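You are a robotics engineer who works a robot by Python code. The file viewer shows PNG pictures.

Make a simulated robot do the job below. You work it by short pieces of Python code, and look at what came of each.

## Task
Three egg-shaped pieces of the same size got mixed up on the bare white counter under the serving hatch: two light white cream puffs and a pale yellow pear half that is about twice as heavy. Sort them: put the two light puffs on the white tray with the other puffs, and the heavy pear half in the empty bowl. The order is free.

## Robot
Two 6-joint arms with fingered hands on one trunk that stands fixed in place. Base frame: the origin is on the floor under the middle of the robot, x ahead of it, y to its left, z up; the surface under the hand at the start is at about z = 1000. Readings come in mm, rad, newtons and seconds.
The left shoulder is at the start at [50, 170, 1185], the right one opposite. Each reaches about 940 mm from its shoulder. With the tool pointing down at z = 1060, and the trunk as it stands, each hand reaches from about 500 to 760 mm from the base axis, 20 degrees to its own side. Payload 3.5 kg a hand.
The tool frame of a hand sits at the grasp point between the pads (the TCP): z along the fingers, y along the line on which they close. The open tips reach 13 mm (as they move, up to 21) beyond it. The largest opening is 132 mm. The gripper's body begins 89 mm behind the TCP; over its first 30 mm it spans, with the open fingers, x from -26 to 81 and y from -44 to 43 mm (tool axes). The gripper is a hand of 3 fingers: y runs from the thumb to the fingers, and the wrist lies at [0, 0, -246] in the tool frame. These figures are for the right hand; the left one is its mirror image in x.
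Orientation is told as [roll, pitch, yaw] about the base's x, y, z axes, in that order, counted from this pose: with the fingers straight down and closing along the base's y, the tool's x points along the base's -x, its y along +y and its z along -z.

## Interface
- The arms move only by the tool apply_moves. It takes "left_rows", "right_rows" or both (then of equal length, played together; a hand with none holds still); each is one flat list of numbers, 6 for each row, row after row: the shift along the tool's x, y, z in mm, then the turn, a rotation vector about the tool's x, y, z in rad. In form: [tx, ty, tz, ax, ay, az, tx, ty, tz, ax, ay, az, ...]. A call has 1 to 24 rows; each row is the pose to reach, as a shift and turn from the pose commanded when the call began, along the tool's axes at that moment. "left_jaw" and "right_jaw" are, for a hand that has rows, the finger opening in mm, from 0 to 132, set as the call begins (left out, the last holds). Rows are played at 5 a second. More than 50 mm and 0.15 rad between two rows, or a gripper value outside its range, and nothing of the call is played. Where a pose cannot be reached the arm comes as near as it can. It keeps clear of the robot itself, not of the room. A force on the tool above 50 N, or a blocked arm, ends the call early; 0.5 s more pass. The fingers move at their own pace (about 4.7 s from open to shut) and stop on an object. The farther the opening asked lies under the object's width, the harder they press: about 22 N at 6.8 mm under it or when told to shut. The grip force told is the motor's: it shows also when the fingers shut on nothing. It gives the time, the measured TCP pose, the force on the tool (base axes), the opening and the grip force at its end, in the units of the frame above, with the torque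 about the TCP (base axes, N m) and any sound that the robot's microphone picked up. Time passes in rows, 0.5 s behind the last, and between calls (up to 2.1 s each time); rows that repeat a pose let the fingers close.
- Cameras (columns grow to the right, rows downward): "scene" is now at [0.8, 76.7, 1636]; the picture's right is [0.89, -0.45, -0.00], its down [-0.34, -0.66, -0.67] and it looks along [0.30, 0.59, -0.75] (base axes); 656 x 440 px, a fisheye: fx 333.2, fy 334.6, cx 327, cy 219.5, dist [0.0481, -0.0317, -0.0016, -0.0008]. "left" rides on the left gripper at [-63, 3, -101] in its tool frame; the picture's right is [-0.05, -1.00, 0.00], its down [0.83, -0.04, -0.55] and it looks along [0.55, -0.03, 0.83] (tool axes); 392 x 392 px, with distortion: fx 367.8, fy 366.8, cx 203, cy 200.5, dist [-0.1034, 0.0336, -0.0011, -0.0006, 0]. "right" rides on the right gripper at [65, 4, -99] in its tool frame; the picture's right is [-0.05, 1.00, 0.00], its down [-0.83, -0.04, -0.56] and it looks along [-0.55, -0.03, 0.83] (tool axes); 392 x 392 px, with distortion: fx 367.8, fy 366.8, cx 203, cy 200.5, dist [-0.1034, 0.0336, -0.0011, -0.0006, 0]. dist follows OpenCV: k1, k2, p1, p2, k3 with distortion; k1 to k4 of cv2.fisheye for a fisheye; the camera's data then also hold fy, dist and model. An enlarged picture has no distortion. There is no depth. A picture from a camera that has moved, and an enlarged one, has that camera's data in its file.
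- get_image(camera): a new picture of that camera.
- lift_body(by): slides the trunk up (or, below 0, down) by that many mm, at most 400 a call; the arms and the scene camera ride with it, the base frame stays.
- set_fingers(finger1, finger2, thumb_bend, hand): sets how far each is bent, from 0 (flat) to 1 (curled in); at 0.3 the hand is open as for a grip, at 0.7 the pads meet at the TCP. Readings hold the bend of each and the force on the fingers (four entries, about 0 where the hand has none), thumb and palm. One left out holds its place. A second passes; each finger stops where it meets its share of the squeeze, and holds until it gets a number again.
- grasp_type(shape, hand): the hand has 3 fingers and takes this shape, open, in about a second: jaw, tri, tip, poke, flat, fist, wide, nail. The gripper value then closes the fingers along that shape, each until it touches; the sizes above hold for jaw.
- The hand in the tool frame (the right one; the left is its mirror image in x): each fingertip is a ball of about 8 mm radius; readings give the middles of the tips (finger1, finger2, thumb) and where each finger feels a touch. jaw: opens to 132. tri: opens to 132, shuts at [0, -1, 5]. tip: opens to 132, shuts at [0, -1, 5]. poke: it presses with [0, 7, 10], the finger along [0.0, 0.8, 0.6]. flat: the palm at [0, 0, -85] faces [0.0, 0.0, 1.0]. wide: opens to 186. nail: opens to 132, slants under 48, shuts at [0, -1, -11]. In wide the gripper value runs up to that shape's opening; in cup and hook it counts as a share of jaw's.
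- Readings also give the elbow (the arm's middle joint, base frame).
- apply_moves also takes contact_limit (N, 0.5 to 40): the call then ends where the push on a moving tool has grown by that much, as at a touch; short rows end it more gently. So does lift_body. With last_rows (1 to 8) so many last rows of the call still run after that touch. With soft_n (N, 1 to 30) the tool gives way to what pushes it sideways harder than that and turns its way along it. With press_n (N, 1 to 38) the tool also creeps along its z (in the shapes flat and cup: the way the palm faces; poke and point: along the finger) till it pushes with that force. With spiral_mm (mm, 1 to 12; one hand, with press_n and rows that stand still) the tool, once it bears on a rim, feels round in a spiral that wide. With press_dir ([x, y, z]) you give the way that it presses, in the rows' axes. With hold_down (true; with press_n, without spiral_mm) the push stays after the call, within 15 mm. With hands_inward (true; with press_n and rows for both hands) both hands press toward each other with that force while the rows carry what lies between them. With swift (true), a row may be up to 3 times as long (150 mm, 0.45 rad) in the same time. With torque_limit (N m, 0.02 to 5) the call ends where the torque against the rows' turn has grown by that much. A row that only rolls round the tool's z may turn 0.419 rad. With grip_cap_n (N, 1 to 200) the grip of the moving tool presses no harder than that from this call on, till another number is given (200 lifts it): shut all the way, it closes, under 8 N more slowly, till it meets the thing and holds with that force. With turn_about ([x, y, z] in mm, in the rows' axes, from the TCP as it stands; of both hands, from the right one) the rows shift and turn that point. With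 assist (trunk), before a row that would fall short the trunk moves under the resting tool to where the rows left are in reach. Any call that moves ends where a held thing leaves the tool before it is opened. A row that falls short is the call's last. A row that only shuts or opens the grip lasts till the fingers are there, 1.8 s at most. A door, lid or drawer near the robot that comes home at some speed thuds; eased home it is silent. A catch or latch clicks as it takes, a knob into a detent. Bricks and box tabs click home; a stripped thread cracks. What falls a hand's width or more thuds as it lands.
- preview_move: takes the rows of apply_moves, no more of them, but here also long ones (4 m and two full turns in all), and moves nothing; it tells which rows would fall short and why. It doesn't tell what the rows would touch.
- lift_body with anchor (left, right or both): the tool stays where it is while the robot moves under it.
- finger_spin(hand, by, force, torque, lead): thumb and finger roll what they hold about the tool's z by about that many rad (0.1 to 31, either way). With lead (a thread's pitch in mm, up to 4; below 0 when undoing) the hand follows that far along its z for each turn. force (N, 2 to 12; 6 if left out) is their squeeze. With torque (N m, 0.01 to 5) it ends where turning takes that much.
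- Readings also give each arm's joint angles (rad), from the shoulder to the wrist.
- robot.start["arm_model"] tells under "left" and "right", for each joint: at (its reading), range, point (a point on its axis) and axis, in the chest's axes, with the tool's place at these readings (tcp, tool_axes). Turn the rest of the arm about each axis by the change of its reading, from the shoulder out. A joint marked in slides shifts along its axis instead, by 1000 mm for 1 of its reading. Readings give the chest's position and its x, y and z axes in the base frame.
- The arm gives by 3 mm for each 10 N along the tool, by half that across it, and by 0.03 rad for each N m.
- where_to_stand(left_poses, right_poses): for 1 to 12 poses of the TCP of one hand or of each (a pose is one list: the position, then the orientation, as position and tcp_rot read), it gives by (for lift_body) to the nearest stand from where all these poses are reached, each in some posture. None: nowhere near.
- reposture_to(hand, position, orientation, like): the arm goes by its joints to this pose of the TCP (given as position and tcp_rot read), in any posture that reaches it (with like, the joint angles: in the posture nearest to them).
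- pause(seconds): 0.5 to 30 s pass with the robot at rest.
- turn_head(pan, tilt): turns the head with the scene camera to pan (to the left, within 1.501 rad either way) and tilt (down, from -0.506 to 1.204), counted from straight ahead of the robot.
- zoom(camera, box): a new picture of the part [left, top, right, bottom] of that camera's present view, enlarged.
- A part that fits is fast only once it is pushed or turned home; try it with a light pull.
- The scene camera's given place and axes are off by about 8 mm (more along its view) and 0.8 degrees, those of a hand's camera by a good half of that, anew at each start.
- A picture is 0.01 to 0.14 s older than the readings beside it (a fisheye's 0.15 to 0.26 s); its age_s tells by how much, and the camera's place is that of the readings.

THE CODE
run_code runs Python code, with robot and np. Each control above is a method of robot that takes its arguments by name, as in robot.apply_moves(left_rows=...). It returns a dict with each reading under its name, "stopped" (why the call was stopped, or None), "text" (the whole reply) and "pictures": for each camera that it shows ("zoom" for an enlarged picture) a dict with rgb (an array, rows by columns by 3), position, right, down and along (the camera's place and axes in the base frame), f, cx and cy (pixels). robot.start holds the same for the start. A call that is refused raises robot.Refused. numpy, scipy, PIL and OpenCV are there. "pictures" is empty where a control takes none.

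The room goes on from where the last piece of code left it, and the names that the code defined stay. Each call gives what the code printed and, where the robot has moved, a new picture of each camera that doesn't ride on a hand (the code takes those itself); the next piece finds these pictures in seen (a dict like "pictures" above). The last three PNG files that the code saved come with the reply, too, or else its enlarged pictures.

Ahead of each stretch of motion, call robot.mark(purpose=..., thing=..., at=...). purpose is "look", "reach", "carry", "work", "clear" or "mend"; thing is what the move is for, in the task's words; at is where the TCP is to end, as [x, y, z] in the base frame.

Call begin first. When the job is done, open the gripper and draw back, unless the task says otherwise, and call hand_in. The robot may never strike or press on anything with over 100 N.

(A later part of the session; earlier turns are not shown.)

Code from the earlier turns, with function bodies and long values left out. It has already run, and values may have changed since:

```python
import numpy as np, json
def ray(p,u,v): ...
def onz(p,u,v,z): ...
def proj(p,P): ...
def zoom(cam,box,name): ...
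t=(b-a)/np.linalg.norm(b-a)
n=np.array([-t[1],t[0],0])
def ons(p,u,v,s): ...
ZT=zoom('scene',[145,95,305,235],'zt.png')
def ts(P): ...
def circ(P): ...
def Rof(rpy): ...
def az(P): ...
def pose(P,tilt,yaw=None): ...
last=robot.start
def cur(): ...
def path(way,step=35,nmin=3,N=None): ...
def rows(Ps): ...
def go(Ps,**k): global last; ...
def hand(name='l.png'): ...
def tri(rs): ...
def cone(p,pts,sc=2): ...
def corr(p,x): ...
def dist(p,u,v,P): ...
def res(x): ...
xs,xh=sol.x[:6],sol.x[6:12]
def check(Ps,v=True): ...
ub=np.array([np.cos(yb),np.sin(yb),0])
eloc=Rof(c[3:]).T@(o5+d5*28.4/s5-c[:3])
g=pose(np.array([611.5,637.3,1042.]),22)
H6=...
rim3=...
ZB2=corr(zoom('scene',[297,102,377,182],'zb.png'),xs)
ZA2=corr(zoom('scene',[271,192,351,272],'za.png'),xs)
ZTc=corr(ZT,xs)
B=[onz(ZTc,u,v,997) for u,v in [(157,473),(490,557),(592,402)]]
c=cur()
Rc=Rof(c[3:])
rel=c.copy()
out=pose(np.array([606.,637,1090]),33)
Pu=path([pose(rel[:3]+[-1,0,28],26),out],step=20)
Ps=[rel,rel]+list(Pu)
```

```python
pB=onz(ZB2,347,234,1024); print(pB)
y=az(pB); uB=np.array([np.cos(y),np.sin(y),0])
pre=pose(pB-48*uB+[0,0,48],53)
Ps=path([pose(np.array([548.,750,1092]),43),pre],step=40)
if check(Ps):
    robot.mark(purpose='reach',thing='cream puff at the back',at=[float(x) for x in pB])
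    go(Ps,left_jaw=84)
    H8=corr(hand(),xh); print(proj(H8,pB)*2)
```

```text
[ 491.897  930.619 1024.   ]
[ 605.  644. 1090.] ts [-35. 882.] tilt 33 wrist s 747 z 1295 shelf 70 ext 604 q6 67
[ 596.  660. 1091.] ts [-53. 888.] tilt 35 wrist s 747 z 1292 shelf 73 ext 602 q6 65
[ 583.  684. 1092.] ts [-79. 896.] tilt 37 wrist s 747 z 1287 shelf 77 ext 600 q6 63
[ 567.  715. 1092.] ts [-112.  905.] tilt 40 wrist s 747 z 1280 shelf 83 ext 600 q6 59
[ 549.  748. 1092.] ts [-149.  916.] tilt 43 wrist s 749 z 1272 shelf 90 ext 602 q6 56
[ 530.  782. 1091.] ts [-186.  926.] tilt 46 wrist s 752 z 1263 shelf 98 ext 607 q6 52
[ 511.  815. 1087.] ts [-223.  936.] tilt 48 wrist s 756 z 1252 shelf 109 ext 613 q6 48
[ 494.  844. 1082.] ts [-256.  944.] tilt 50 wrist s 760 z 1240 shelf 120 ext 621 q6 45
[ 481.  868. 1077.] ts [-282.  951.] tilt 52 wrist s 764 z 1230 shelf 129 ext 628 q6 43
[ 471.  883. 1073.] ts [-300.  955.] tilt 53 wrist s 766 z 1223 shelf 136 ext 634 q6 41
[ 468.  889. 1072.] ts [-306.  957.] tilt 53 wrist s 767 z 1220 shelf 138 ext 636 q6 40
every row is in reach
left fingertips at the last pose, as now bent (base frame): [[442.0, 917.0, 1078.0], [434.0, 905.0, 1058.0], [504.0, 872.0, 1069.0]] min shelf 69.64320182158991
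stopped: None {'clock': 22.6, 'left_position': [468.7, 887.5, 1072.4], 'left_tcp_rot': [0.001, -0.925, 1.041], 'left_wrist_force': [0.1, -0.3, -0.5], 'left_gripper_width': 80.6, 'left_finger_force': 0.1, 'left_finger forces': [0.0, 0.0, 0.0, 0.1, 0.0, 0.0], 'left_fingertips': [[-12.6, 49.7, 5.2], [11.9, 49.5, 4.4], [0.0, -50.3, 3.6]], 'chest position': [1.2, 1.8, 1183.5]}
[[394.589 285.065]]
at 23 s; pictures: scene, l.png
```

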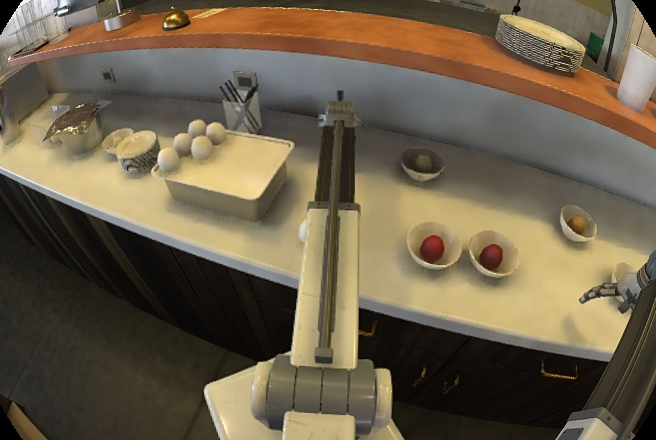

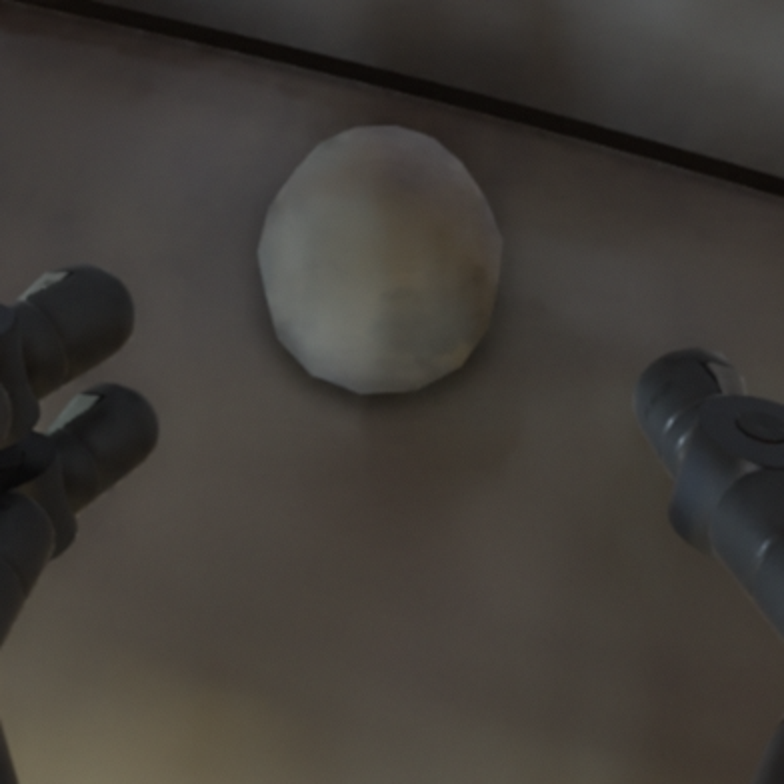

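```python
silB=[(267,212),(258,255),(277,338),(310,375),(362,394),(415,390),(462,366),(491,323),(503,240)]
o8,d8,s8=cone(H8,silB)
for z in (1020,1024,1028): L=(z-o8[2])/d8[2]; print(o8+L*d8,2*L*s8)
print(tri([(o8,d8),ray(ZB2,347,232)]))
pB=o8+d8*(1025-o8[2])/d8[2]
g=pose(pB,53); g[:3]-=3*Rof(g[3:])[:,2]
Ps=path([g],step=20)
if check(Ps):
    robot.mark(purpose='reach',thing='cream puff at the back',at=[float(x) for x in g[:3]])
    go(Ps)
    H9=corr(hand(),xh); print(proj(H9,pB)*2)
```

```text
[ 491.682  937.639 1020.   ] 63.22278214410728
[ 490.59   935.673 1024.   ] 61.701000347384145
[ 489.497  933.707 1028.   ] 60.17921855066101
(array([ 492.685,  935.735, 1022.034]), [1.8018016874416558, 1.8018016874415643])
[ 470.  891. 1069.] ts [-306.  960.] tilt 53 wrist s 770 z 1217 shelf 141 ext 638 q6 40
[ 474.  899. 1061.] ts [-309.  968.] tilt 53 wrist s 779 z 1209 shelf 149 ext 647 q6 39
[ 479.  910. 1050.] ts [-314.  980.] tilt 53 wrist s 790 z 1198 shelf 160 ext 659 q6 38
[ 484.  921. 1039.] ts [-318.  991.] tilt 53 wrist s 801 z 1187 shelf 171 ext 671 q6 37
[ 488.  930. 1030.] ts [-322.  999.] tilt 53 wrist s 810 z 1178 shelf 180 ext 680 q6 37
[ 489.  933. 1027.] ts [-323. 1003.] tilt 53 wrist s 814 z 1175 shelf 183 ext 684 q6 36
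every row is in reach
left fingertips at the last pose, as now bent (base frame): [[451.0, 969.0, 1032.0], [445.0, 956.0, 1013.0], [535.0, 912.0, 1023.0]] min shelf 141.1414710416222
stopped: None {'clock': 24.2, 'left_position': [489.8, 933.9, 1025.3], 'left_tcp_rot': [0.001, -0.922, 1.048], 'left_wrist_force': [-1.2, 0.3, 0.8], 'left_gripper_width': 80.6, 'left_finger_force': 0.1, 'left_finger forces': [0.0, 0.1, 0.0, 0.1, 0.0, 0.0], 'left_fingertips': [[-12.6, 49.7, 5.2], [11.9, 49.5, 4.4], [0.0, -50.3, 3.6]], 'chest position': [1.3, 1.9, 1183.5]}
[[388.223 404.915]]
at 24 s; pictures: scene, l.png
```

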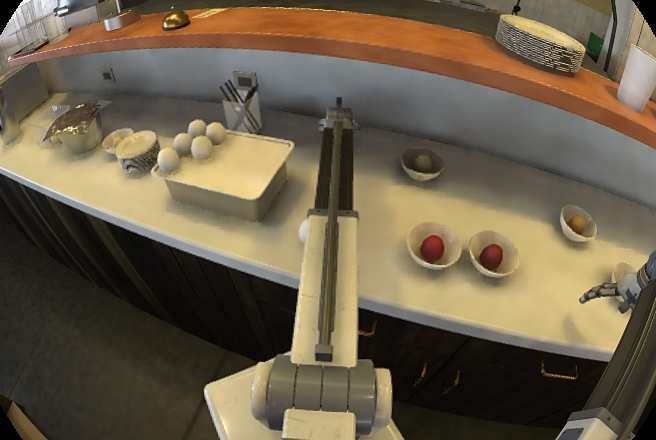

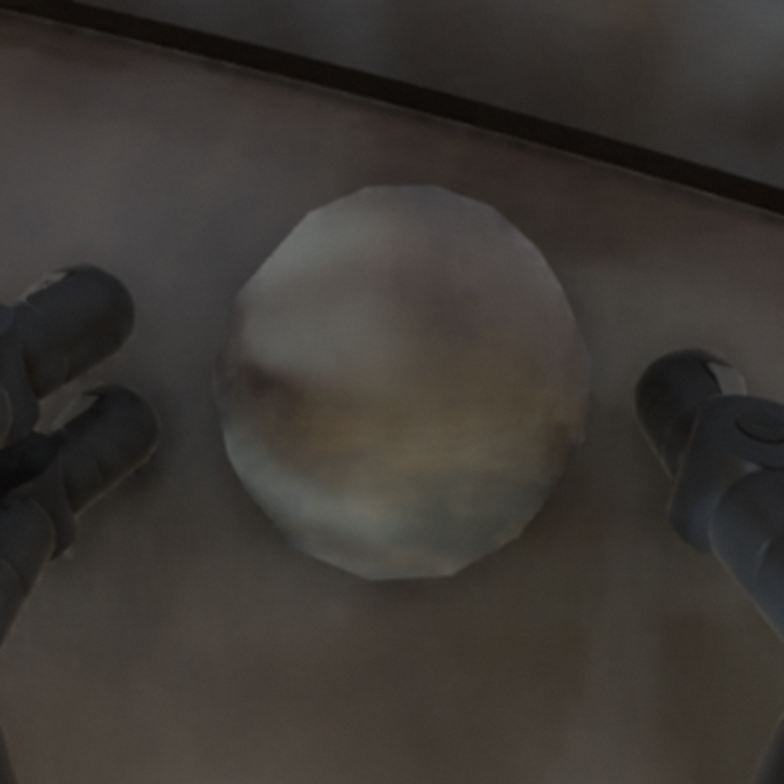

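```python
o9,d9,s9=cone(H9,[(236,296),(213,378),(226,453),(292,545),(370,580),(450,575),(520,536),(581,442),(591,375),(568,300)])
P_,e_=tri([(o8,d8),(o9,d9)]); c=cur(); Rc=Rof(c[3:])
locB=Rc.T@(o9+d9*30.5/s9-c[:3]); print(P_,e_,Rc.T@(P_-c[:3]),locB)
g=c.copy(); g[:3]+=Rc@np.clip(locB-[0,0.5,3.5],-2,2)
robot.mark(purpose='reach',thing='cream puff at the back',at=[float(x) for x in g[:3]])
go([g]*5,left_jaw=0,grip_cap_n=5)
H10=corr(hand(),xh)
```

```text
[ 494.256  939.853 1014.715] [1.1889588951213526, 1.1889588951209578] [ 3.973 -0.901 12.278] [-1.499 -1.864  4.162]
stopped: None {'clock': 25.6, 'left_position': [492.2, 935.0, 1026.7], 'left_tcp_rot': [0.003, -0.924, 1.05], 'left_wrist_force': [0.0, 0.2, -0.4], 'left_gripper_width': 56.6, 'left_finger_force': 5.0, 'left_finger forces': [0.5, 0.5, 0.0, 0.0, 0.8, 0.1], 'left_fingertips': [[-12.9, 34.2, 4.8], [12.1, 36.0, 5.3], [0.1, -39.8, 4.2]], 'chest position': [1.2, 1.9, 1183.5]}
left_touch: [[-9.5, 26.5, 3.6], [11.1, 28.7, 7.9], [1.3, -30.8, 3.4]]
at 26 s; pictures: scene, l.png
```

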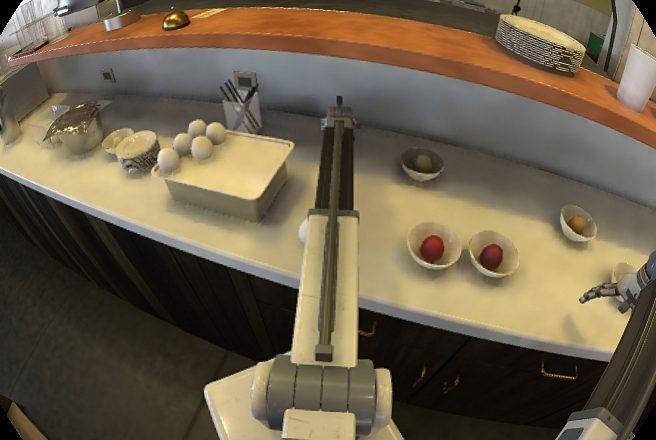

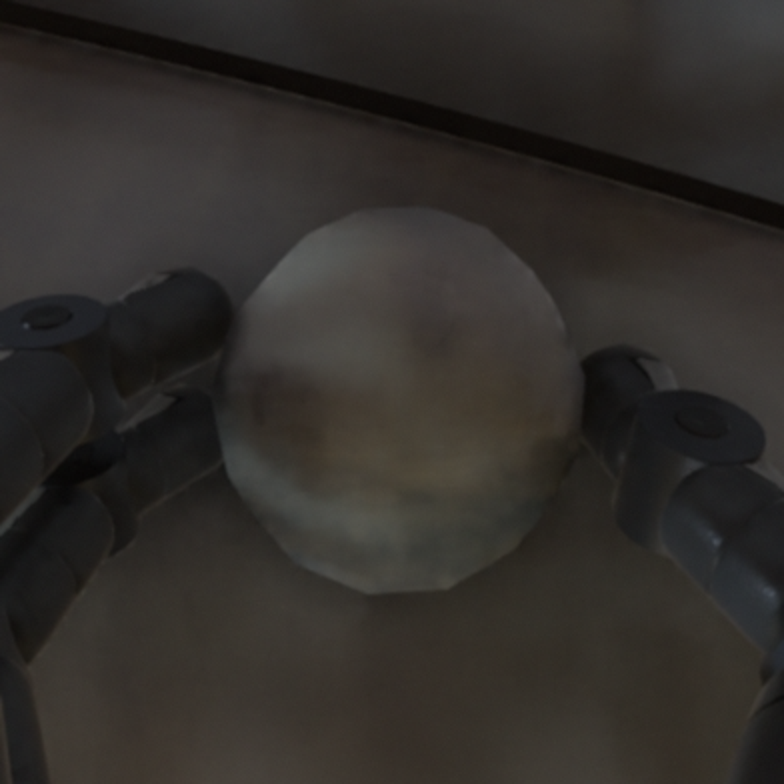

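```python
def fts(a,b,z): return a*t+b*n+np.array([0,0,z])
print('holder',ts(onz(ZTc,470,245,998)),ts(onz(ZTc,497,215,998)))
c=cur(); gB=c.copy()
way=[pose(fts(-320,990,1068),53),pose(fts(-335,862,1158),53),pose(fts(-420,758,1170),53),pose(fts(-492,692,1150),53)]
Ps=path(way,step=38)
if check(Ps):
    robot.mark(purpose='carry',thing='cream puff',at=[float(x) for x in fts(-492,692,1131)])
    go(Ps)
    H11=corr(hand(),xh)
    Z6=corr(zoom('scene',[145,60,305,235],'z.png'),xs)
```

```text
holder [-602.636  908.624  998.   ] [-602.108  965.647  998.   ]
[ 492.  934. 1031.] ts [-322. 1005.] tilt 53 wrist s 816 z 1179 shelf 179 ext 686 q6 37
[ 490.  931. 1042.] ts [-321. 1002.] tilt 53 wrist s 813 z 1190 shelf 168 ext 682 q6 38
[ 486.  926. 1058.] ts [-320.  995.] tilt 53 wrist s 806 z 1206 shelf 152 ext 676 q6 39
[ 478.  918. 1076.] ts [-320.  984.] tilt 53 wrist s 795 z 1224 shelf 134 ext 666 q6 40
[ 466.  904. 1096.] ts [-318.  966.] tilt 53 wrist s 777 z 1244 shelf 114 ext 649 q6 42
[ 447.  885. 1118.] ts [-318.  939.] tilt 53 wrist s 751 z 1266 shelf 96 ext 626 q6 45
[ 423.  864. 1138.] ts [-320.  908.] tilt 53 wrist s 720 z 1286 shelf 92 ext 600 q6 47
[ 396.  848. 1153.] ts [-328.  877.] tilt 53 wrist s 691 z 1301 shelf 104 ext 576 q6 49
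[ 366.  841. 1160.] ts [-343.  851.] tilt 53 wrist s 666 z 1308 shelf 122 ext 559 q6 50
[ 332.  836. 1165.] ts [-364.  823.] tilt 53 wrist s 641 z 1313 shelf 144 ext 542 q6 51
[ 295.  833. 1168.] ts [-387.  794.] tilt 53 wrist s 616 z 1316 shelf 167 ext 527 q6 52
[ 260.  831. 1170.] ts [-411.  768.] tilt 53 wrist s 594 z 1318 shelf 188 ext 514 q6 52
[ 229.  831. 1169.] ts [-432.  746.] tilt 53 wrist s 576 z 1317 shelf 206 ext 506 q6 52
[ 203.  832. 1165.] ts [-451.  727.] tilt 53 wrist s 562 z 1313 shelf 221 ext 499 q6 52
[ 180.  833. 1160.] ts [-468.  712.] tilt 53 wrist s 550 z 1308 shelf 233 ext 495 q6 51
[ 163.  834. 1155.] ts [-481.  701.] tilt 53 wrist s 542 z 1303 shelf 242 ext 492 q6 51
[ 153.  835. 1151.] ts [-489.  694.] tilt 53 wrist s 537 z 1299 shelf 248 ext 490 q6 51
[ 149.  836. 1150.] ts [-492.  692.] tilt 53 wrist s 535 z 1298 shelf 250 ext 490 q6 50
every row is in reach
left fingertips at the last pose, as now bent (base frame): [[115.0, 853.0, 1155.0], [111.0, 839.0, 1136.0], [186.0, 834.0, 1146.0]] min shelf 91.8337610665362
stopped: None {'clock': 29.6, 'left_position': [147.3, 836.1, 1148.5], 'left_tcp_rot': [-0.006, -0.923, 1.432], 'left_wrist_force': [-0.1, -1.0, 0.3], 'left_gripper_width': 54.0, 'left_finger_force': 4.9, 'left_finger forces': [1.9, 2.2, 0.0, 0.1, 4.1, 0.1], 'left_fingertips': [[-12.1, 32.2, 5.2], [12.2, 35.2, 6.5], [-0.9, -37.4, 4.4]], 'chest position': [0.9, 1.7, 1183.5]}
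left_touch: [[-10.4, 27.1, 2.5], [11.4, 29.2, 6.6], [1.0, -30.5, 2.3]]
at 30 s; pictures: scene, l.png, z.png
```

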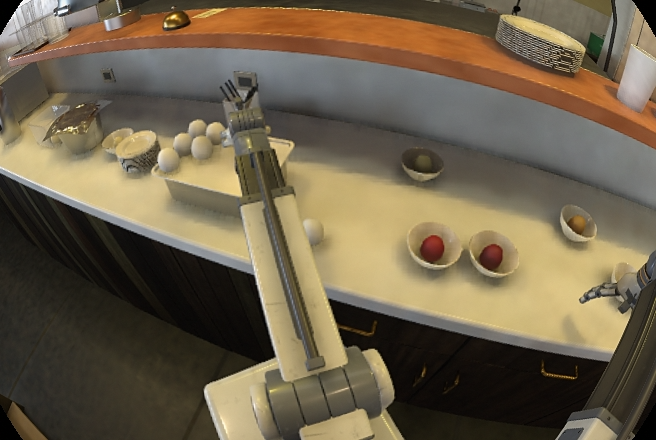

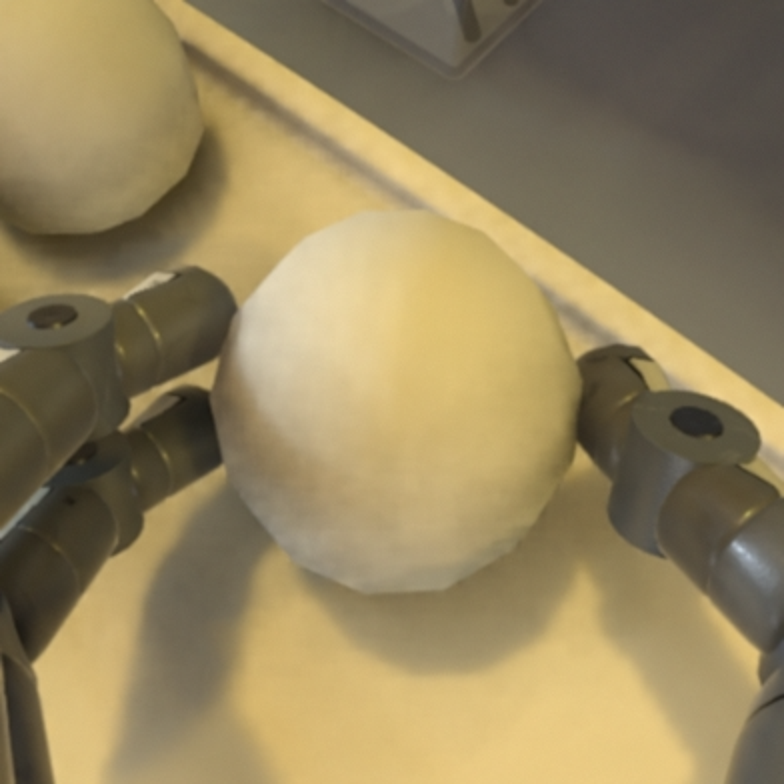

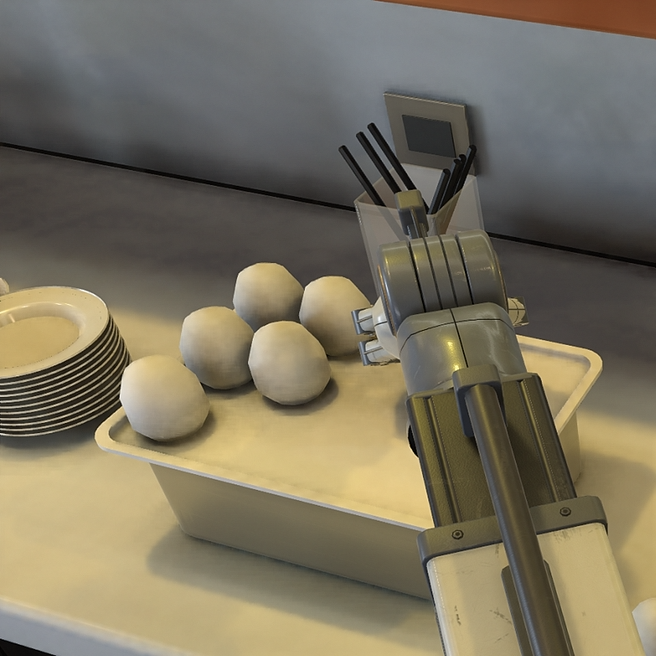

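```python
for z in (1100,1105,1110,1115):
    print(z,[ts(onz(H11,u/2,v/2,z)) for u,v in [(186,0),(480,197),(783,407)]],[ts(onz(ZTc,u,v,z)) for u,v in [(375,224),(480,246),(595,269)]])
print(ts(onz(H11,456/2,80/2,998)))
o_,d_,s_=cone(H11,[(182,45),(204,125),(187,174),(140,217),(85,235),(30,232)]); print(tri([(o_,d_),ray(ZTc,326,237)]),s_)
```

```text
1100 [array([-630.168,  764.052, 1100.   ]), array([-522.086,  764.243, 1100.   ]), array([-429.572,  765.491, 1100.   ])] [array([-603.134,  774.532, 1100.   ]), array([-505.87 ,  774.414, 1100.   ]), array([-404.592,  775.686, 1100.   ])]
1105 [array([-625.254,  760.799, 1105.   ]), array([-520.525,  760.984, 1105.   ]), array([-430.88 ,  762.194, 1105.   ])] [array([-597.97 ,  767.869, 1105.   ]), array([-501.614,  767.752, 1105.   ]), array([-401.28 ,  769.012, 1105.   ])]
1110 [array([-620.339,  757.546, 1110.   ]), array([-518.963,  757.725, 1110.   ]), array([-432.188,  758.896, 1110.   ])] [array([-592.805,  761.206, 1110.   ]), array([-497.357,  761.091, 1110.   ]), array([-397.969,  762.339, 1110.   ])]
1115 [array([-615.425,  754.294, 1115.   ]), array([-517.402,  754.466, 1115.   ]), array([-433.497,  755.599, 1115.   ])] [array([-587.641,  754.544, 1115.   ]), array([-493.1  ,  754.429, 1115.   ]), array([-394.658,  755.665, 1115.   ])]
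[-600.889  875.374  998.   ]
(array([  84.092,  920.259, 1130.699]), [0.01228964334046115, 0.012289643340667709]) 0.15535688236803263
at 30 s; pictures: none, as the robot has not moved
```

```python
g=cur(); g[3]=0.002; g[4]=-0.924
Ps=[g-np.array([0,0,dz,0,0,0]) for dz in (4,7.5,10,12,13.5,15,16.5,18,19.5,21,22.5)]
robot.mark(purpose='carry',thing='cream puff',at=[float(g[0]),float(g[1]),1134.])
go(Ps,contact_limit=1.5)
H12=corr(hand(),xh)
```

```text
stopped: stopped in row 11 (left hand): the force on the tool changed by as much as was asked; the commanded pose now lies on the row's line, as far along as the tool got {'clock': 32.3, 'left_position': [147.0, 837.1, 1129.5], 'left_tcp_rot': [-0.004, -0.921, 1.431], 'left_wrist_force': [0.1, -0.5, -0.3], 'left_gripper_width': 53.9, 'left_finger_force': 5.0, 'left_finger forces': [1.9, 2.4, 0.0, 0.0, 4.3, 0.1], 'left_fingertips': [[-12.1, 32.2, 5.2], [12.2, 35.2, 6.5], [-0.9, -37.4, 4.4]], 'chest position': [0.9, 1.7, 1183.4]}
left_touch: [[-10.2, 27.0, 3.2], [11.3, 29.2, 7.4], [0.7, -29.7, 3.5]]
at 32 s; pictures: scene, l.png
```

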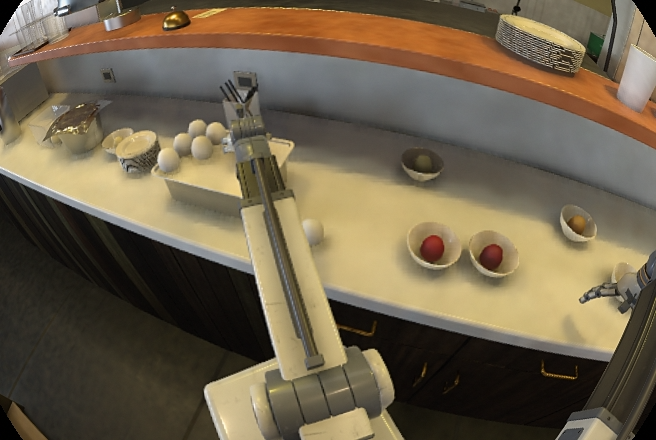

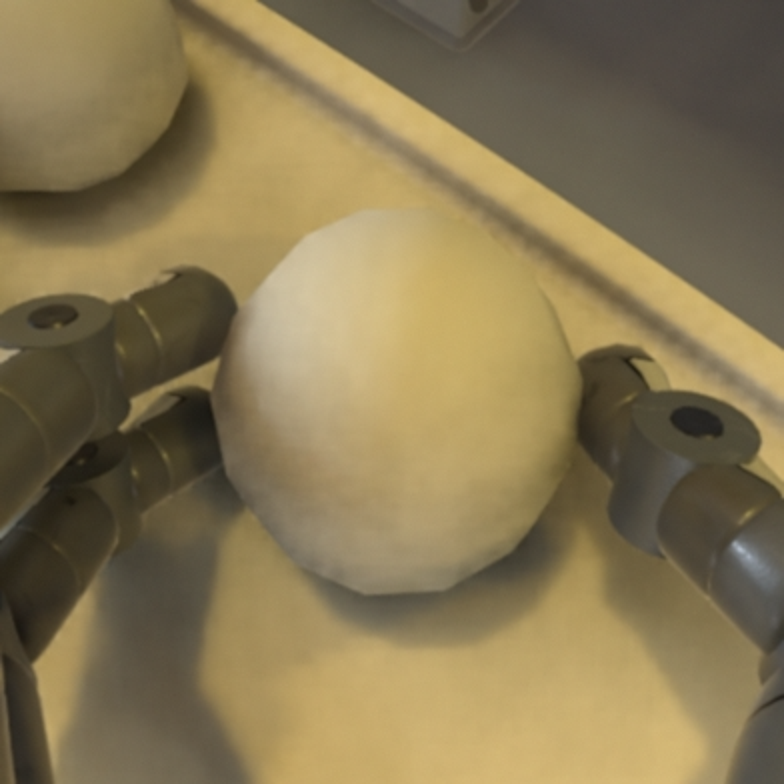

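```python
c=cur(); zplace=c[2]; u_=np.array([np.cos(c[5]),np.sin(c[5]),0])
out=pose(c[:3]-32*u_+[0,0,52],45)
Ps=[c,c]+list(path([out],step=22))
if check(Ps):
    robot.mark(purpose='clear',thing='cream puff',at=[float(x) for x in out[:3]])
    go(Ps,left_jaw=84)
    H13=corr(hand(),xh)
    ZA3=corr(zoom('scene',[271,192,351,272],'za.png'),xs)
pA=onz(ZA2,334,333,1024); print(pA,ts(pA))
pre=pose(pA+[0,0,68],-1)
PsA=path([pose(fts(-385,610,1180),23),pose(fts(-292,560,1152),6),pre],step=38); check(PsA)
```

```text
[ 147.  837. 1130.] ts [-494.  691.] tilt 53 wrist s 536 z 1278 shelf 255 ext 487 q6 48
[ 147.  837. 1130.] ts [-494.  691.] tilt 53 wrist s 536 z 1278 shelf 255 ext 487 q6 48
[ 147.  834. 1135.] ts [-492.  689.] tilt 52 wrist s 535 z 1286 shelf 254 ext 488 q6 50
[ 145.  826. 1148.] ts [-487.  683.] tilt 50 wrist s 532 z 1306 shelf 251 ext 490 q6 54
[ 144.  817. 1163.] ts [-482.  675.] tilt 48 wrist s 530 z 1329 shelf 250 ext 493 q6 59
[ 143.  809. 1176.] ts [-477.  669.] tilt 46 wrist s 528 z 1348 shelf 250 ext 497 q6 63
[ 143.  805. 1182.] ts [-475.  666.] tilt 45 wrist s 528 z 1355 shelf 250 ext 498 q6 65
every row is in reach
left fingertips at the last pose, as now bent (base frame): [[112.0, 821.0, 1185.0], [108.0, 806.0, 1167.0], [180.0, 802.0, 1177.0]] min shelf 249.56854035456303
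stopped: None {'clock': 35.8, 'left_position': [143.0, 803.9, 1183.0], 'left_tcp_rot': [0.012, -0.793, 1.419], 'left_wrist_force': [0.7, -0.1, -0.1], 'left_gripper_width': 82.9, 'left_finger_force': 0.1, 'left_finger forces': [0.1, 0.1, 0.1, 0.0, 0.0, 0.0], 'left_fingertips': [[-12.6, 49.8, 5.2], [11.6, 50.0, 5.6], [-0.3, -50.9, 4.0]], 'chest position': [0.9, 1.7, 1183.5]}
[ 211.512  553.32  1024.   ] [-246.503  538.643 1024.   ]
[ 144.  800. 1183.] ts [-470.  663.] tilt 44 wrist s 527 z 1359 shelf 251 ext 496 q6 66
[ 146.  789. 1183.] ts [-461.  657.] tilt 42 wrist s 527 z 1366 shelf 251 ext 497 q6 70
[ 149.  773. 1183.] ts [-447.  648.] tilt 38 wrist s 527 z 1377 shelf 251 ext 499 q6 75
[ 154.  750. 1182.] ts [-428.  636.] tilt 33 wrist s 527 z 1389 shelf 251 ext 500 q6 81
[ 160.  724. 1181.] ts [-404.  621.] tilt 27 wrist s 528 z 1400 shelf 250 ext 501 q6 88
[ 168.  693. 1179.] ts [-377.  605.] tilt 21 wrist s 530 z 1408 shelf 248 ext 500 q6 95
[ 177.  658. 1173.] ts [-345.  587.] tilt 15 wrist s 532 z 1410 shelf 246 ext 494 q6 102
[ 188.  623. 1162.] ts [-313.  571.] tilt 9 wrist s 535 z 1405 shelf 243 ext 486 q6 108
[ 196.  596. 1149.] ts [-288.  558.] tilt 5 wrist s 538 z 1394 shelf 240 ext 476 q6 111
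[ 203.  577. 1131.] ts [-269.  549.] tilt 2 wrist s 540 z 1377 shelf 238 ext 466 q6 112
[ 208.  564. 1111.] ts [-257.  543.] tilt 0 wrist s 541 z 1357 shelf 237 ext 456 q6 112
[ 210.  556. 1097.] ts [-249.  540.] tilt -1 wrist s 542 z 1343 shelf 236 ext 450 q6 111
[ 212.  553. 1092.] ts [-247.  539.] tilt -1 wrist s 543 z 1338 shelf 236 ext 447 q6 111
every row is in reach
left fingertips at the last pose, as now bent (base frame): [[171.0, 584.0, 1085.0], [161.0, 562.0, 1085.0], [259.0, 534.0, 1086.0]] min shelf 236.14514336483583
at 36 s; pictures: scene, l.png, za.png
```

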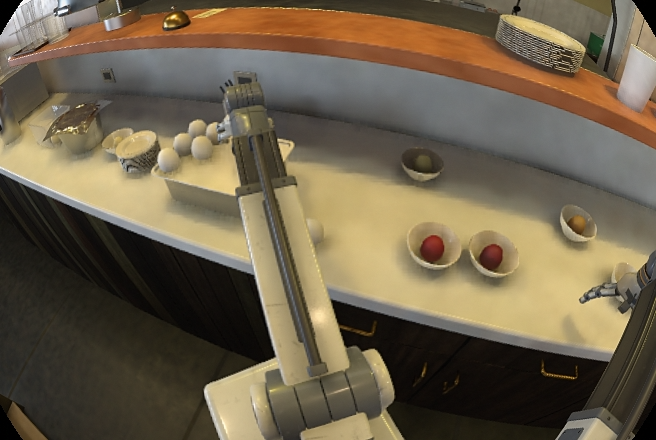

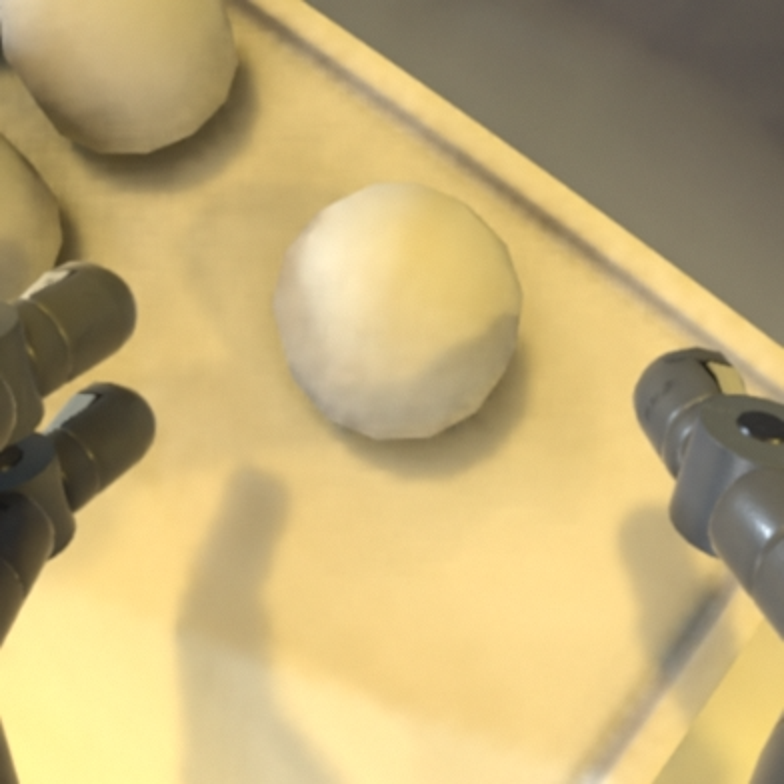

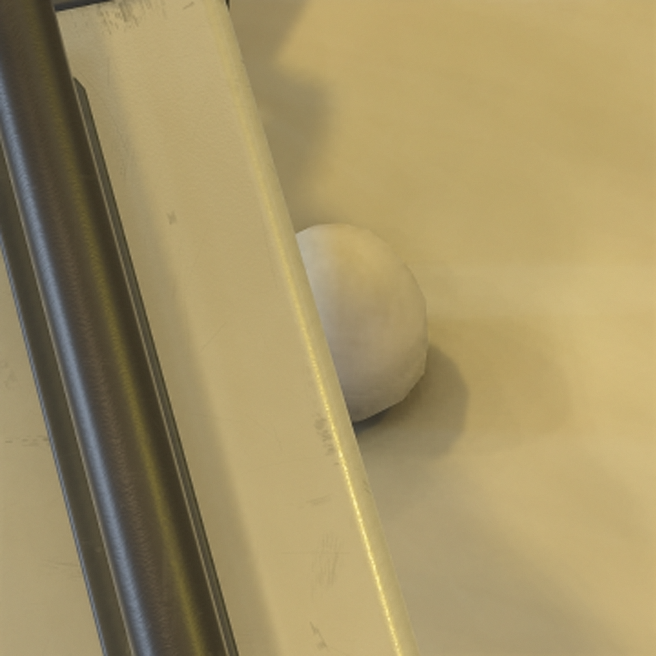

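```python
robot.mark(purpose='reach',thing='cream puff near the front edge',at=[float(x) for x in pA+[0,0,4]])
go(PsA)
H14=corr(hand(),xh); print(proj(H14,pA)*2)
ZT3=corr(zoom('scene',[145,95,305,235],'zt.png'),xs)
```

```text
stopped: None {'clock': 38.8, 'left_position': [211.9, 553.1, 1091.0], 'left_tcp_rot': [-0.005, 0.018, 1.174], 'left_wrist_force': [0.1, 0.4, 0.0], 'left_gripper_width': 82.9, 'left_finger_force': 0.0, 'left_finger forces': [0.1, 0.1, 0.1, 0.0, 0.1, 0.0], 'left_fingertips': [[-12.6, 49.8, 5.2], [11.6, 50.0, 5.6], [-0.3, -50.9, 4.0]], 'chest position': [1.0, 1.5, 1183.5]}
[[395.435 245.595]]
at 39 s; pictures: scene, l.png, zt.png
```

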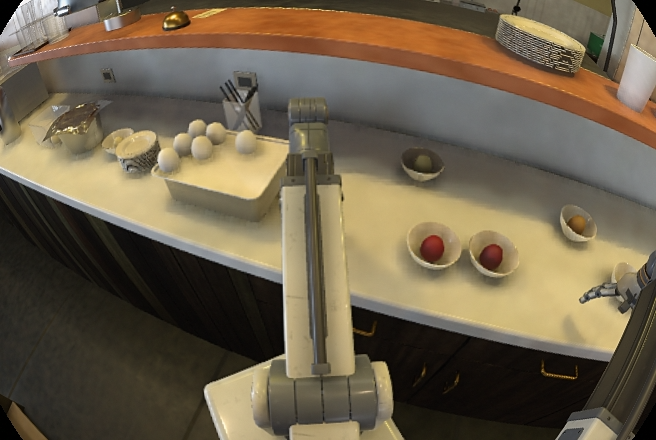

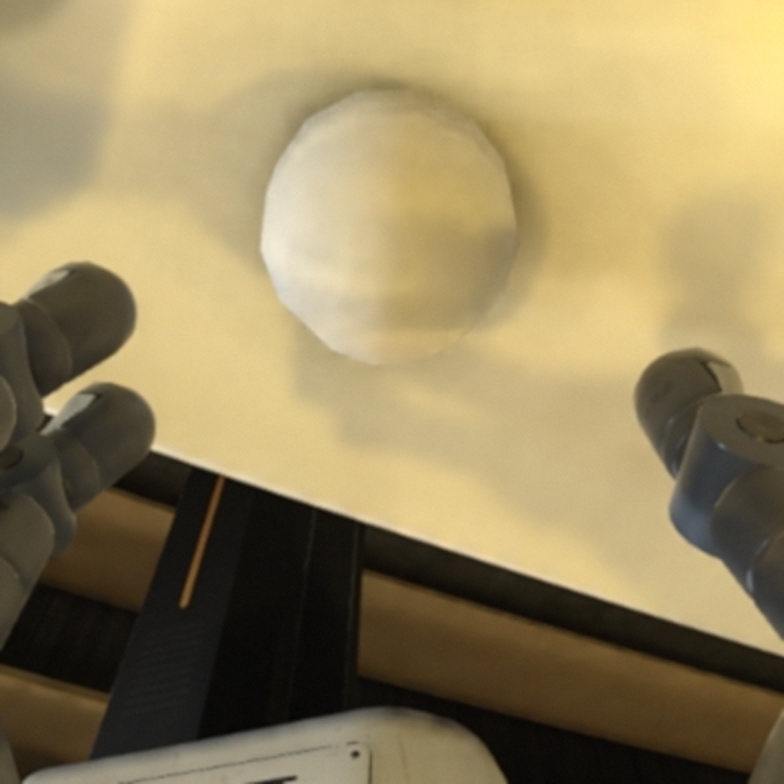

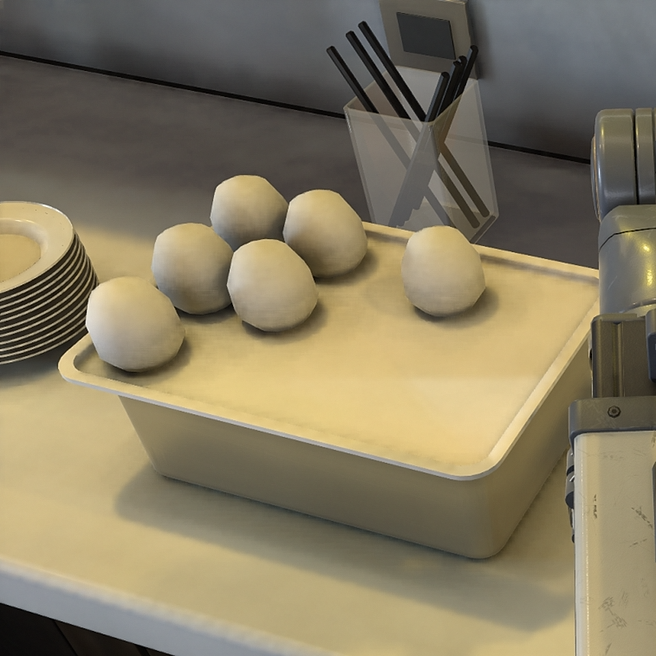

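```python
oa,da,sa=cone(H14,[(261,248),(264,205),(276,162),(305,122),(362,89),(420,92),(470,118),(505,166),(517,235)])
for z in (1020,1024,1028): L=(z-oa[2])/da[2]; print(oa+L*da,2*L*sa)
Pt,e_=tri([(oa,da),ray(ZA2,334,333)]); print(Pt,e_)
pA=oa+da*(1024-oa[2])/da[2]
g=pose(pA+[0,0,3.5],-1.5)
Ps=path([g],step=20)
if check(Ps):
    robot.mark(purpose='reach',thing='cream puff near the front edge',at=[float(x) for x in g[:3]])
    go(Ps)
    H15=corr(hand(),xh); print(proj(H15,pA)*2)
```

```text
[ 211.556  557.863 1020.   ] 61.23351564184775
[ 212.146  559.279 1024.   ] 59.79048226762209
[ 212.737  560.694 1028.   ] 58.34744889339644
[ 212.26   557.284 1019.329] [0.8731758992015387, 0.8731758992014819]
[ 212.  554. 1084.] ts [-247.  539.] tilt -1 wrist s 543 z 1330 shelf 237 ext 445 q6 110
[ 212.  555. 1069.] ts [-248.  540.] tilt -1 wrist s 545 z 1315 shelf 237 ext 442 q6 108
[ 212.  557. 1050.] ts [-249.  542.] tilt -1 wrist s 547 z 1296 shelf 239 ext 439 q6 106
[ 212.  559. 1034.] ts [-250.  543.] tilt -1 wrist s 548 z 1280 shelf 242 ext 438 q6 104
[ 212.  559. 1028.] ts [-250.  543.] tilt -2 wrist s 549 z 1273 shelf 244 ext 437 q6 103
every row is in reach
left fingertips at the last pose, as now bent (base frame): [[171.0, 590.0, 1021.0], [162.0, 568.0, 1022.0], [260.0, 541.0, 1023.0]] min shelf 236.53979247677145
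stopped: None {'clock': 40.1, 'left_position': [213.1, 559.7, 1025.8], 'left_tcp_rot': [-0.004, 0.024, 1.182], 'left_wrist_force': [0.5, 0.8, 0.7], 'left_gripper_width': 82.9, 'left_finger_force': 0.0, 'left_finger forces': [0.1, 0.0, 0.1, 0.0, 0.1, 0.0], 'left_fingertips': [[-12.6, 49.8, 5.2], [11.6, 50.0, 5.6], [-0.3, -50.9, 4.0]], 'chest position': [1.0, 1.6, 1183.5]}
[[390.287 401.346]]
at 40 s; pictures: scene, l.png
```

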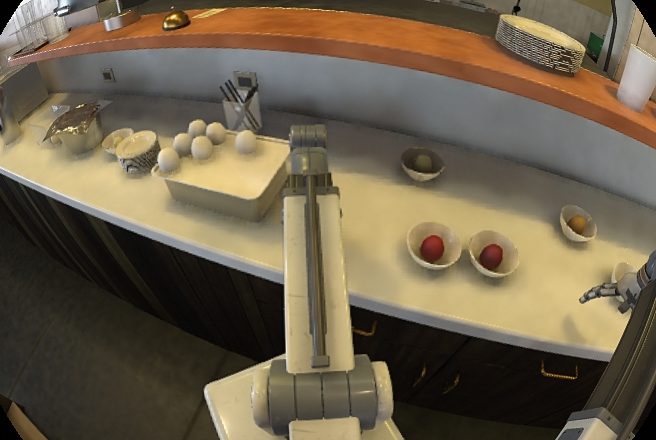

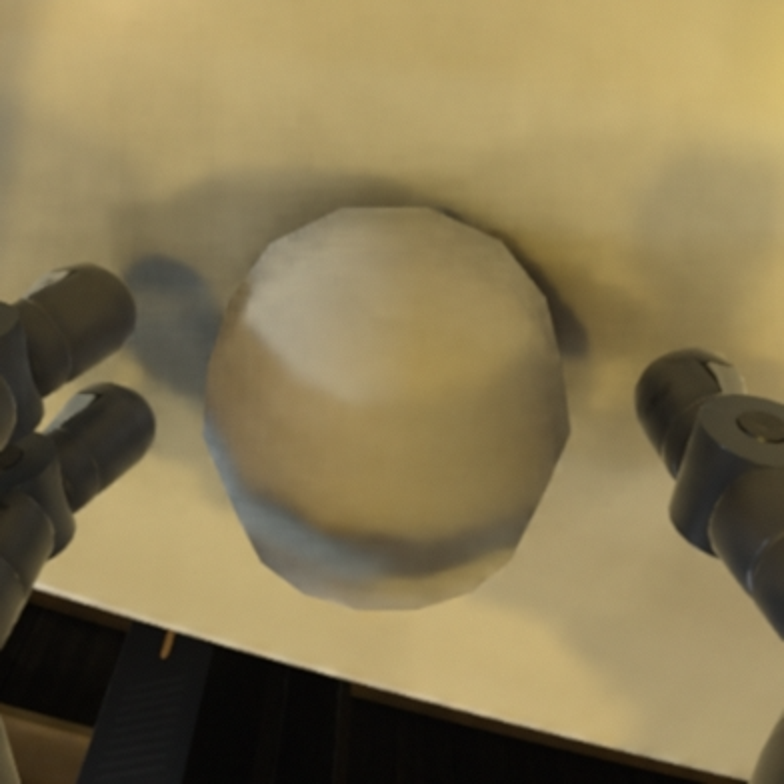

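```python
g=cur()
robot.mark(purpose='reach',thing='cream puff near the front edge',at=[float(x) for x in g[:3]])
go([g]*5,left_jaw=0,grip_cap_n=5)
H16=corr(hand('l0.png'),xh)
c=cur(); gA=c.copy(); ff=last['left_finger forces']
way=[pose(c[:3]+[-2,4,60],0),pose(fts(-295,556,1150),5),pose(fts(-400,577,1166),4),pose(fts(-518,598,1143),-1.2)]
Ps=path(way,step=36)
if check(Ps) and min(ff[0],ff[1],ff[4])>0.3 and 50<last['left_gripper_width']<62:
    robot.mark(purpose='carry',thing='cream puff',at=[float(x) for x in fts(-518,598,1129)])
    go(Ps)
    H17=corr(hand(),xh)
```

```text
stopped: None {'clock': 43.5, 'left_position': [213.6, 559.3, 1027.7], 'left_tcp_rot': [-0.004, 0.022, 1.182], 'left_wrist_force': [-0.1, -0.3, 0.1], 'left_gripper_width': 51.0, 'left_finger_force': 5.1, 'left_finger forces': [2.6, 3.0, 0.0, 0.0, 5.6, 0.0], 'left_fingertips': [[-11.7, 21.7, 6.2], [12.3, 22.0, 5.8], [0.0, -47.7, 3.9]], 'chest position': [1.0, 1.5, 1183.5]}
left_touch: [[-9.1, 16.8, 6.2], [10.7, 16.4, 6.0], [-1.4, -41.4, 3.6]]
[ 214.  559. 1032.] ts [-249.  544.] tilt -1 wrist s 549 z 1278 shelf 243 ext 437 q6 104
[ 213.  560. 1044.] ts [-250.  544.] tilt -1 wrist s 549 z 1290 shelf 239 ext 440 q6 105
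[ 213.  561. 1063.] ts [-251.  545.] tilt -1 wrist s 548 z 1309 shelf 235 ext 444 q6 107
[ 212.  563. 1085.] ts [-253.  546.] tilt -0 wrist s 546 z 1331 shelf 234 ext 450 q6 109
[ 208.  571. 1112.] ts [-262.  548.] tilt 2 wrist s 542 z 1358 shelf 236 ext 457 q6 111
[ 197.  588. 1140.] ts [-281.  553.] tilt 4 wrist s 536 z 1385 shelf 242 ext 470 q6 111
[ 185.  609. 1153.] ts [-305.  558.] tilt 5 wrist s 539 z 1398 shelf 239 ext 487 q6 111
[ 167.  636. 1160.] ts [-337.  565.] tilt 5 wrist s 547 z 1406 shelf 231 ext 510 q6 111
[ 147.  667. 1165.] ts [-373.  572.] tilt 4 wrist s 556 z 1410 shelf 222 ext 537 q6 111
[ 128.  695. 1166.] ts [-406.  578.] tilt 4 wrist s 565 z 1411 shelf 213 ext 562 q6 110
[ 111.  720. 1164.] ts [-436.  584.] tilt 3 wrist s 574 z 1409 shelf 204 ext 585 q6 110
[  96.  743. 1159.] ts [-463.  589.] tilt 2 wrist s 582 z 1405 shelf 196 ext 608 q6 109
[  83.  761. 1154.] ts [-485.  592.] tilt 1 wrist s 590 z 1400 shelf 188 ext 627 q6 109
[  72.  776. 1148.] ts [-503.  595.] tilt -0 wrist s 596 z 1394 shelf 182 ext 643 q6 109
[  66.  785. 1144.] ts [-514.  597.] tilt -1 wrist s 600 z 1390 shelf 178 ext 653 q6 109
[  64.  789. 1143.] ts [-518.  598.] tilt -1 wrist s 602 z 1389 shelf 176 ext 657 q6 109
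every row is in reach
left fingertips at the last pose, as now bent (base frame): [[42.0, 802.0, 1136.0], [41.0, 778.0, 1136.0], [111.0, 789.0, 1138.0]] min shelf 176.3156257027067
stopped: None {'clock': 47.2, 'left_position': [63.2, 790.7, 1141.1], 'left_tcp_rot': [0.006, 0.021, 1.553], 'left_wrist_force': [0.3, -0.2, -0.7], 'left_gripper_width': 51.0, 'left_finger_force': 5.4, 'left_finger forces': [2.6, 2.9, 0.1, 0.1, 5.7, 0.0], 'left_fingertips': [[-11.7, 21.7, 6.2], [12.3, 22.0, 5.8], [0.0, -47.7, 3.9]], 'chest position': [0.8, 1.9, 1183.5]}
left_touch: [[-8.7, 16.3, 5.8], [10.0, 16.0, 6.1], [-1.2, -40.4, 3.8]]
at 47 s; pictures: scene, l0.png, l.png
```

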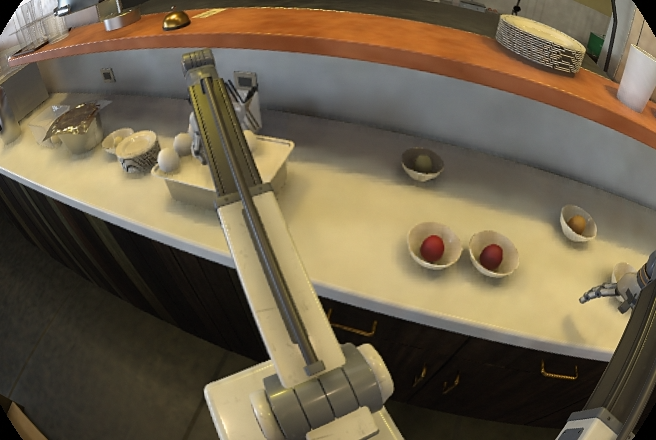

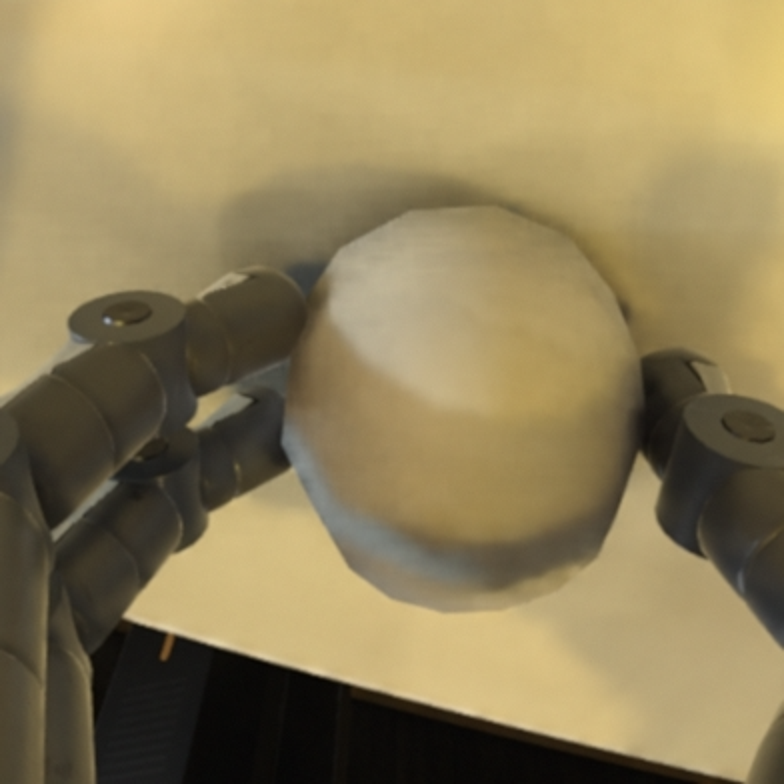

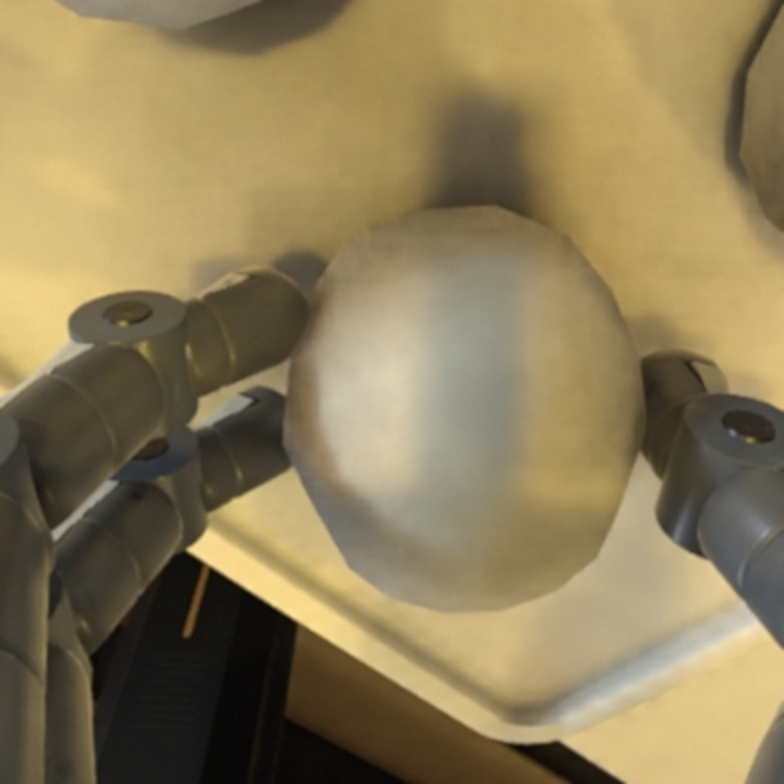

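```python
print('B',onz(ZT3,443,276,1127),'B edge',onz(H17,742/2,150/2,1127),'rim',ts(onz(H17,330/2,610/2,1110)))
g=cur(); g[3]=-0.002; g[4]=0.022
Ps=[g-np.array([min(3,dz*0.4),0,dz,0,0,0]) for dz in (3.5,6.5,8.5,10,11.5,13,14.5,16,17.5)]
robot.mark(purpose='carry',thing='cream puff',at=[float(g[0]-3),float(g[1]),1130.])
go(Ps,contact_limit=1.5)
H18=corr(hand(),xh)
```

```text
B [ 149.988  835.727 1127.   ] B edge [ 115.839  832.648 1127.   ] rim [-467.186  525.44  1110.   ]
stopped: stopped in row 7 (left hand): the force on the tool changed by as much as was asked; the commanded pose now lies on the row's line, as far along as the tool got {'clock': 49.2, 'left_position': [59.1, 791.4, 1132.0], 'left_tcp_rot': [-0.001, 0.025, 1.551], 'left_wrist_force': [-0.3, 0.6, -0.1], 'left_gripper_width': 50.8, 'left_finger_force': 4.9, 'left_finger forces': [2.6, 2.8, 0.0, 0.1, 5.6, 0.0], 'left_fingertips': [[-11.7, 21.7, 6.2], [12.3, 22.0, 5.8], [0.0, -47.7, 3.9]], 'chest position': [0.8, 1.9, 1183.4]}
left_touch: [[-9.6, 15.9, 6.2], [9.8, 15.6, 6.1], [-1.3, -40.7, 3.7]]
at 49 s; pictures: scene, l.png
```

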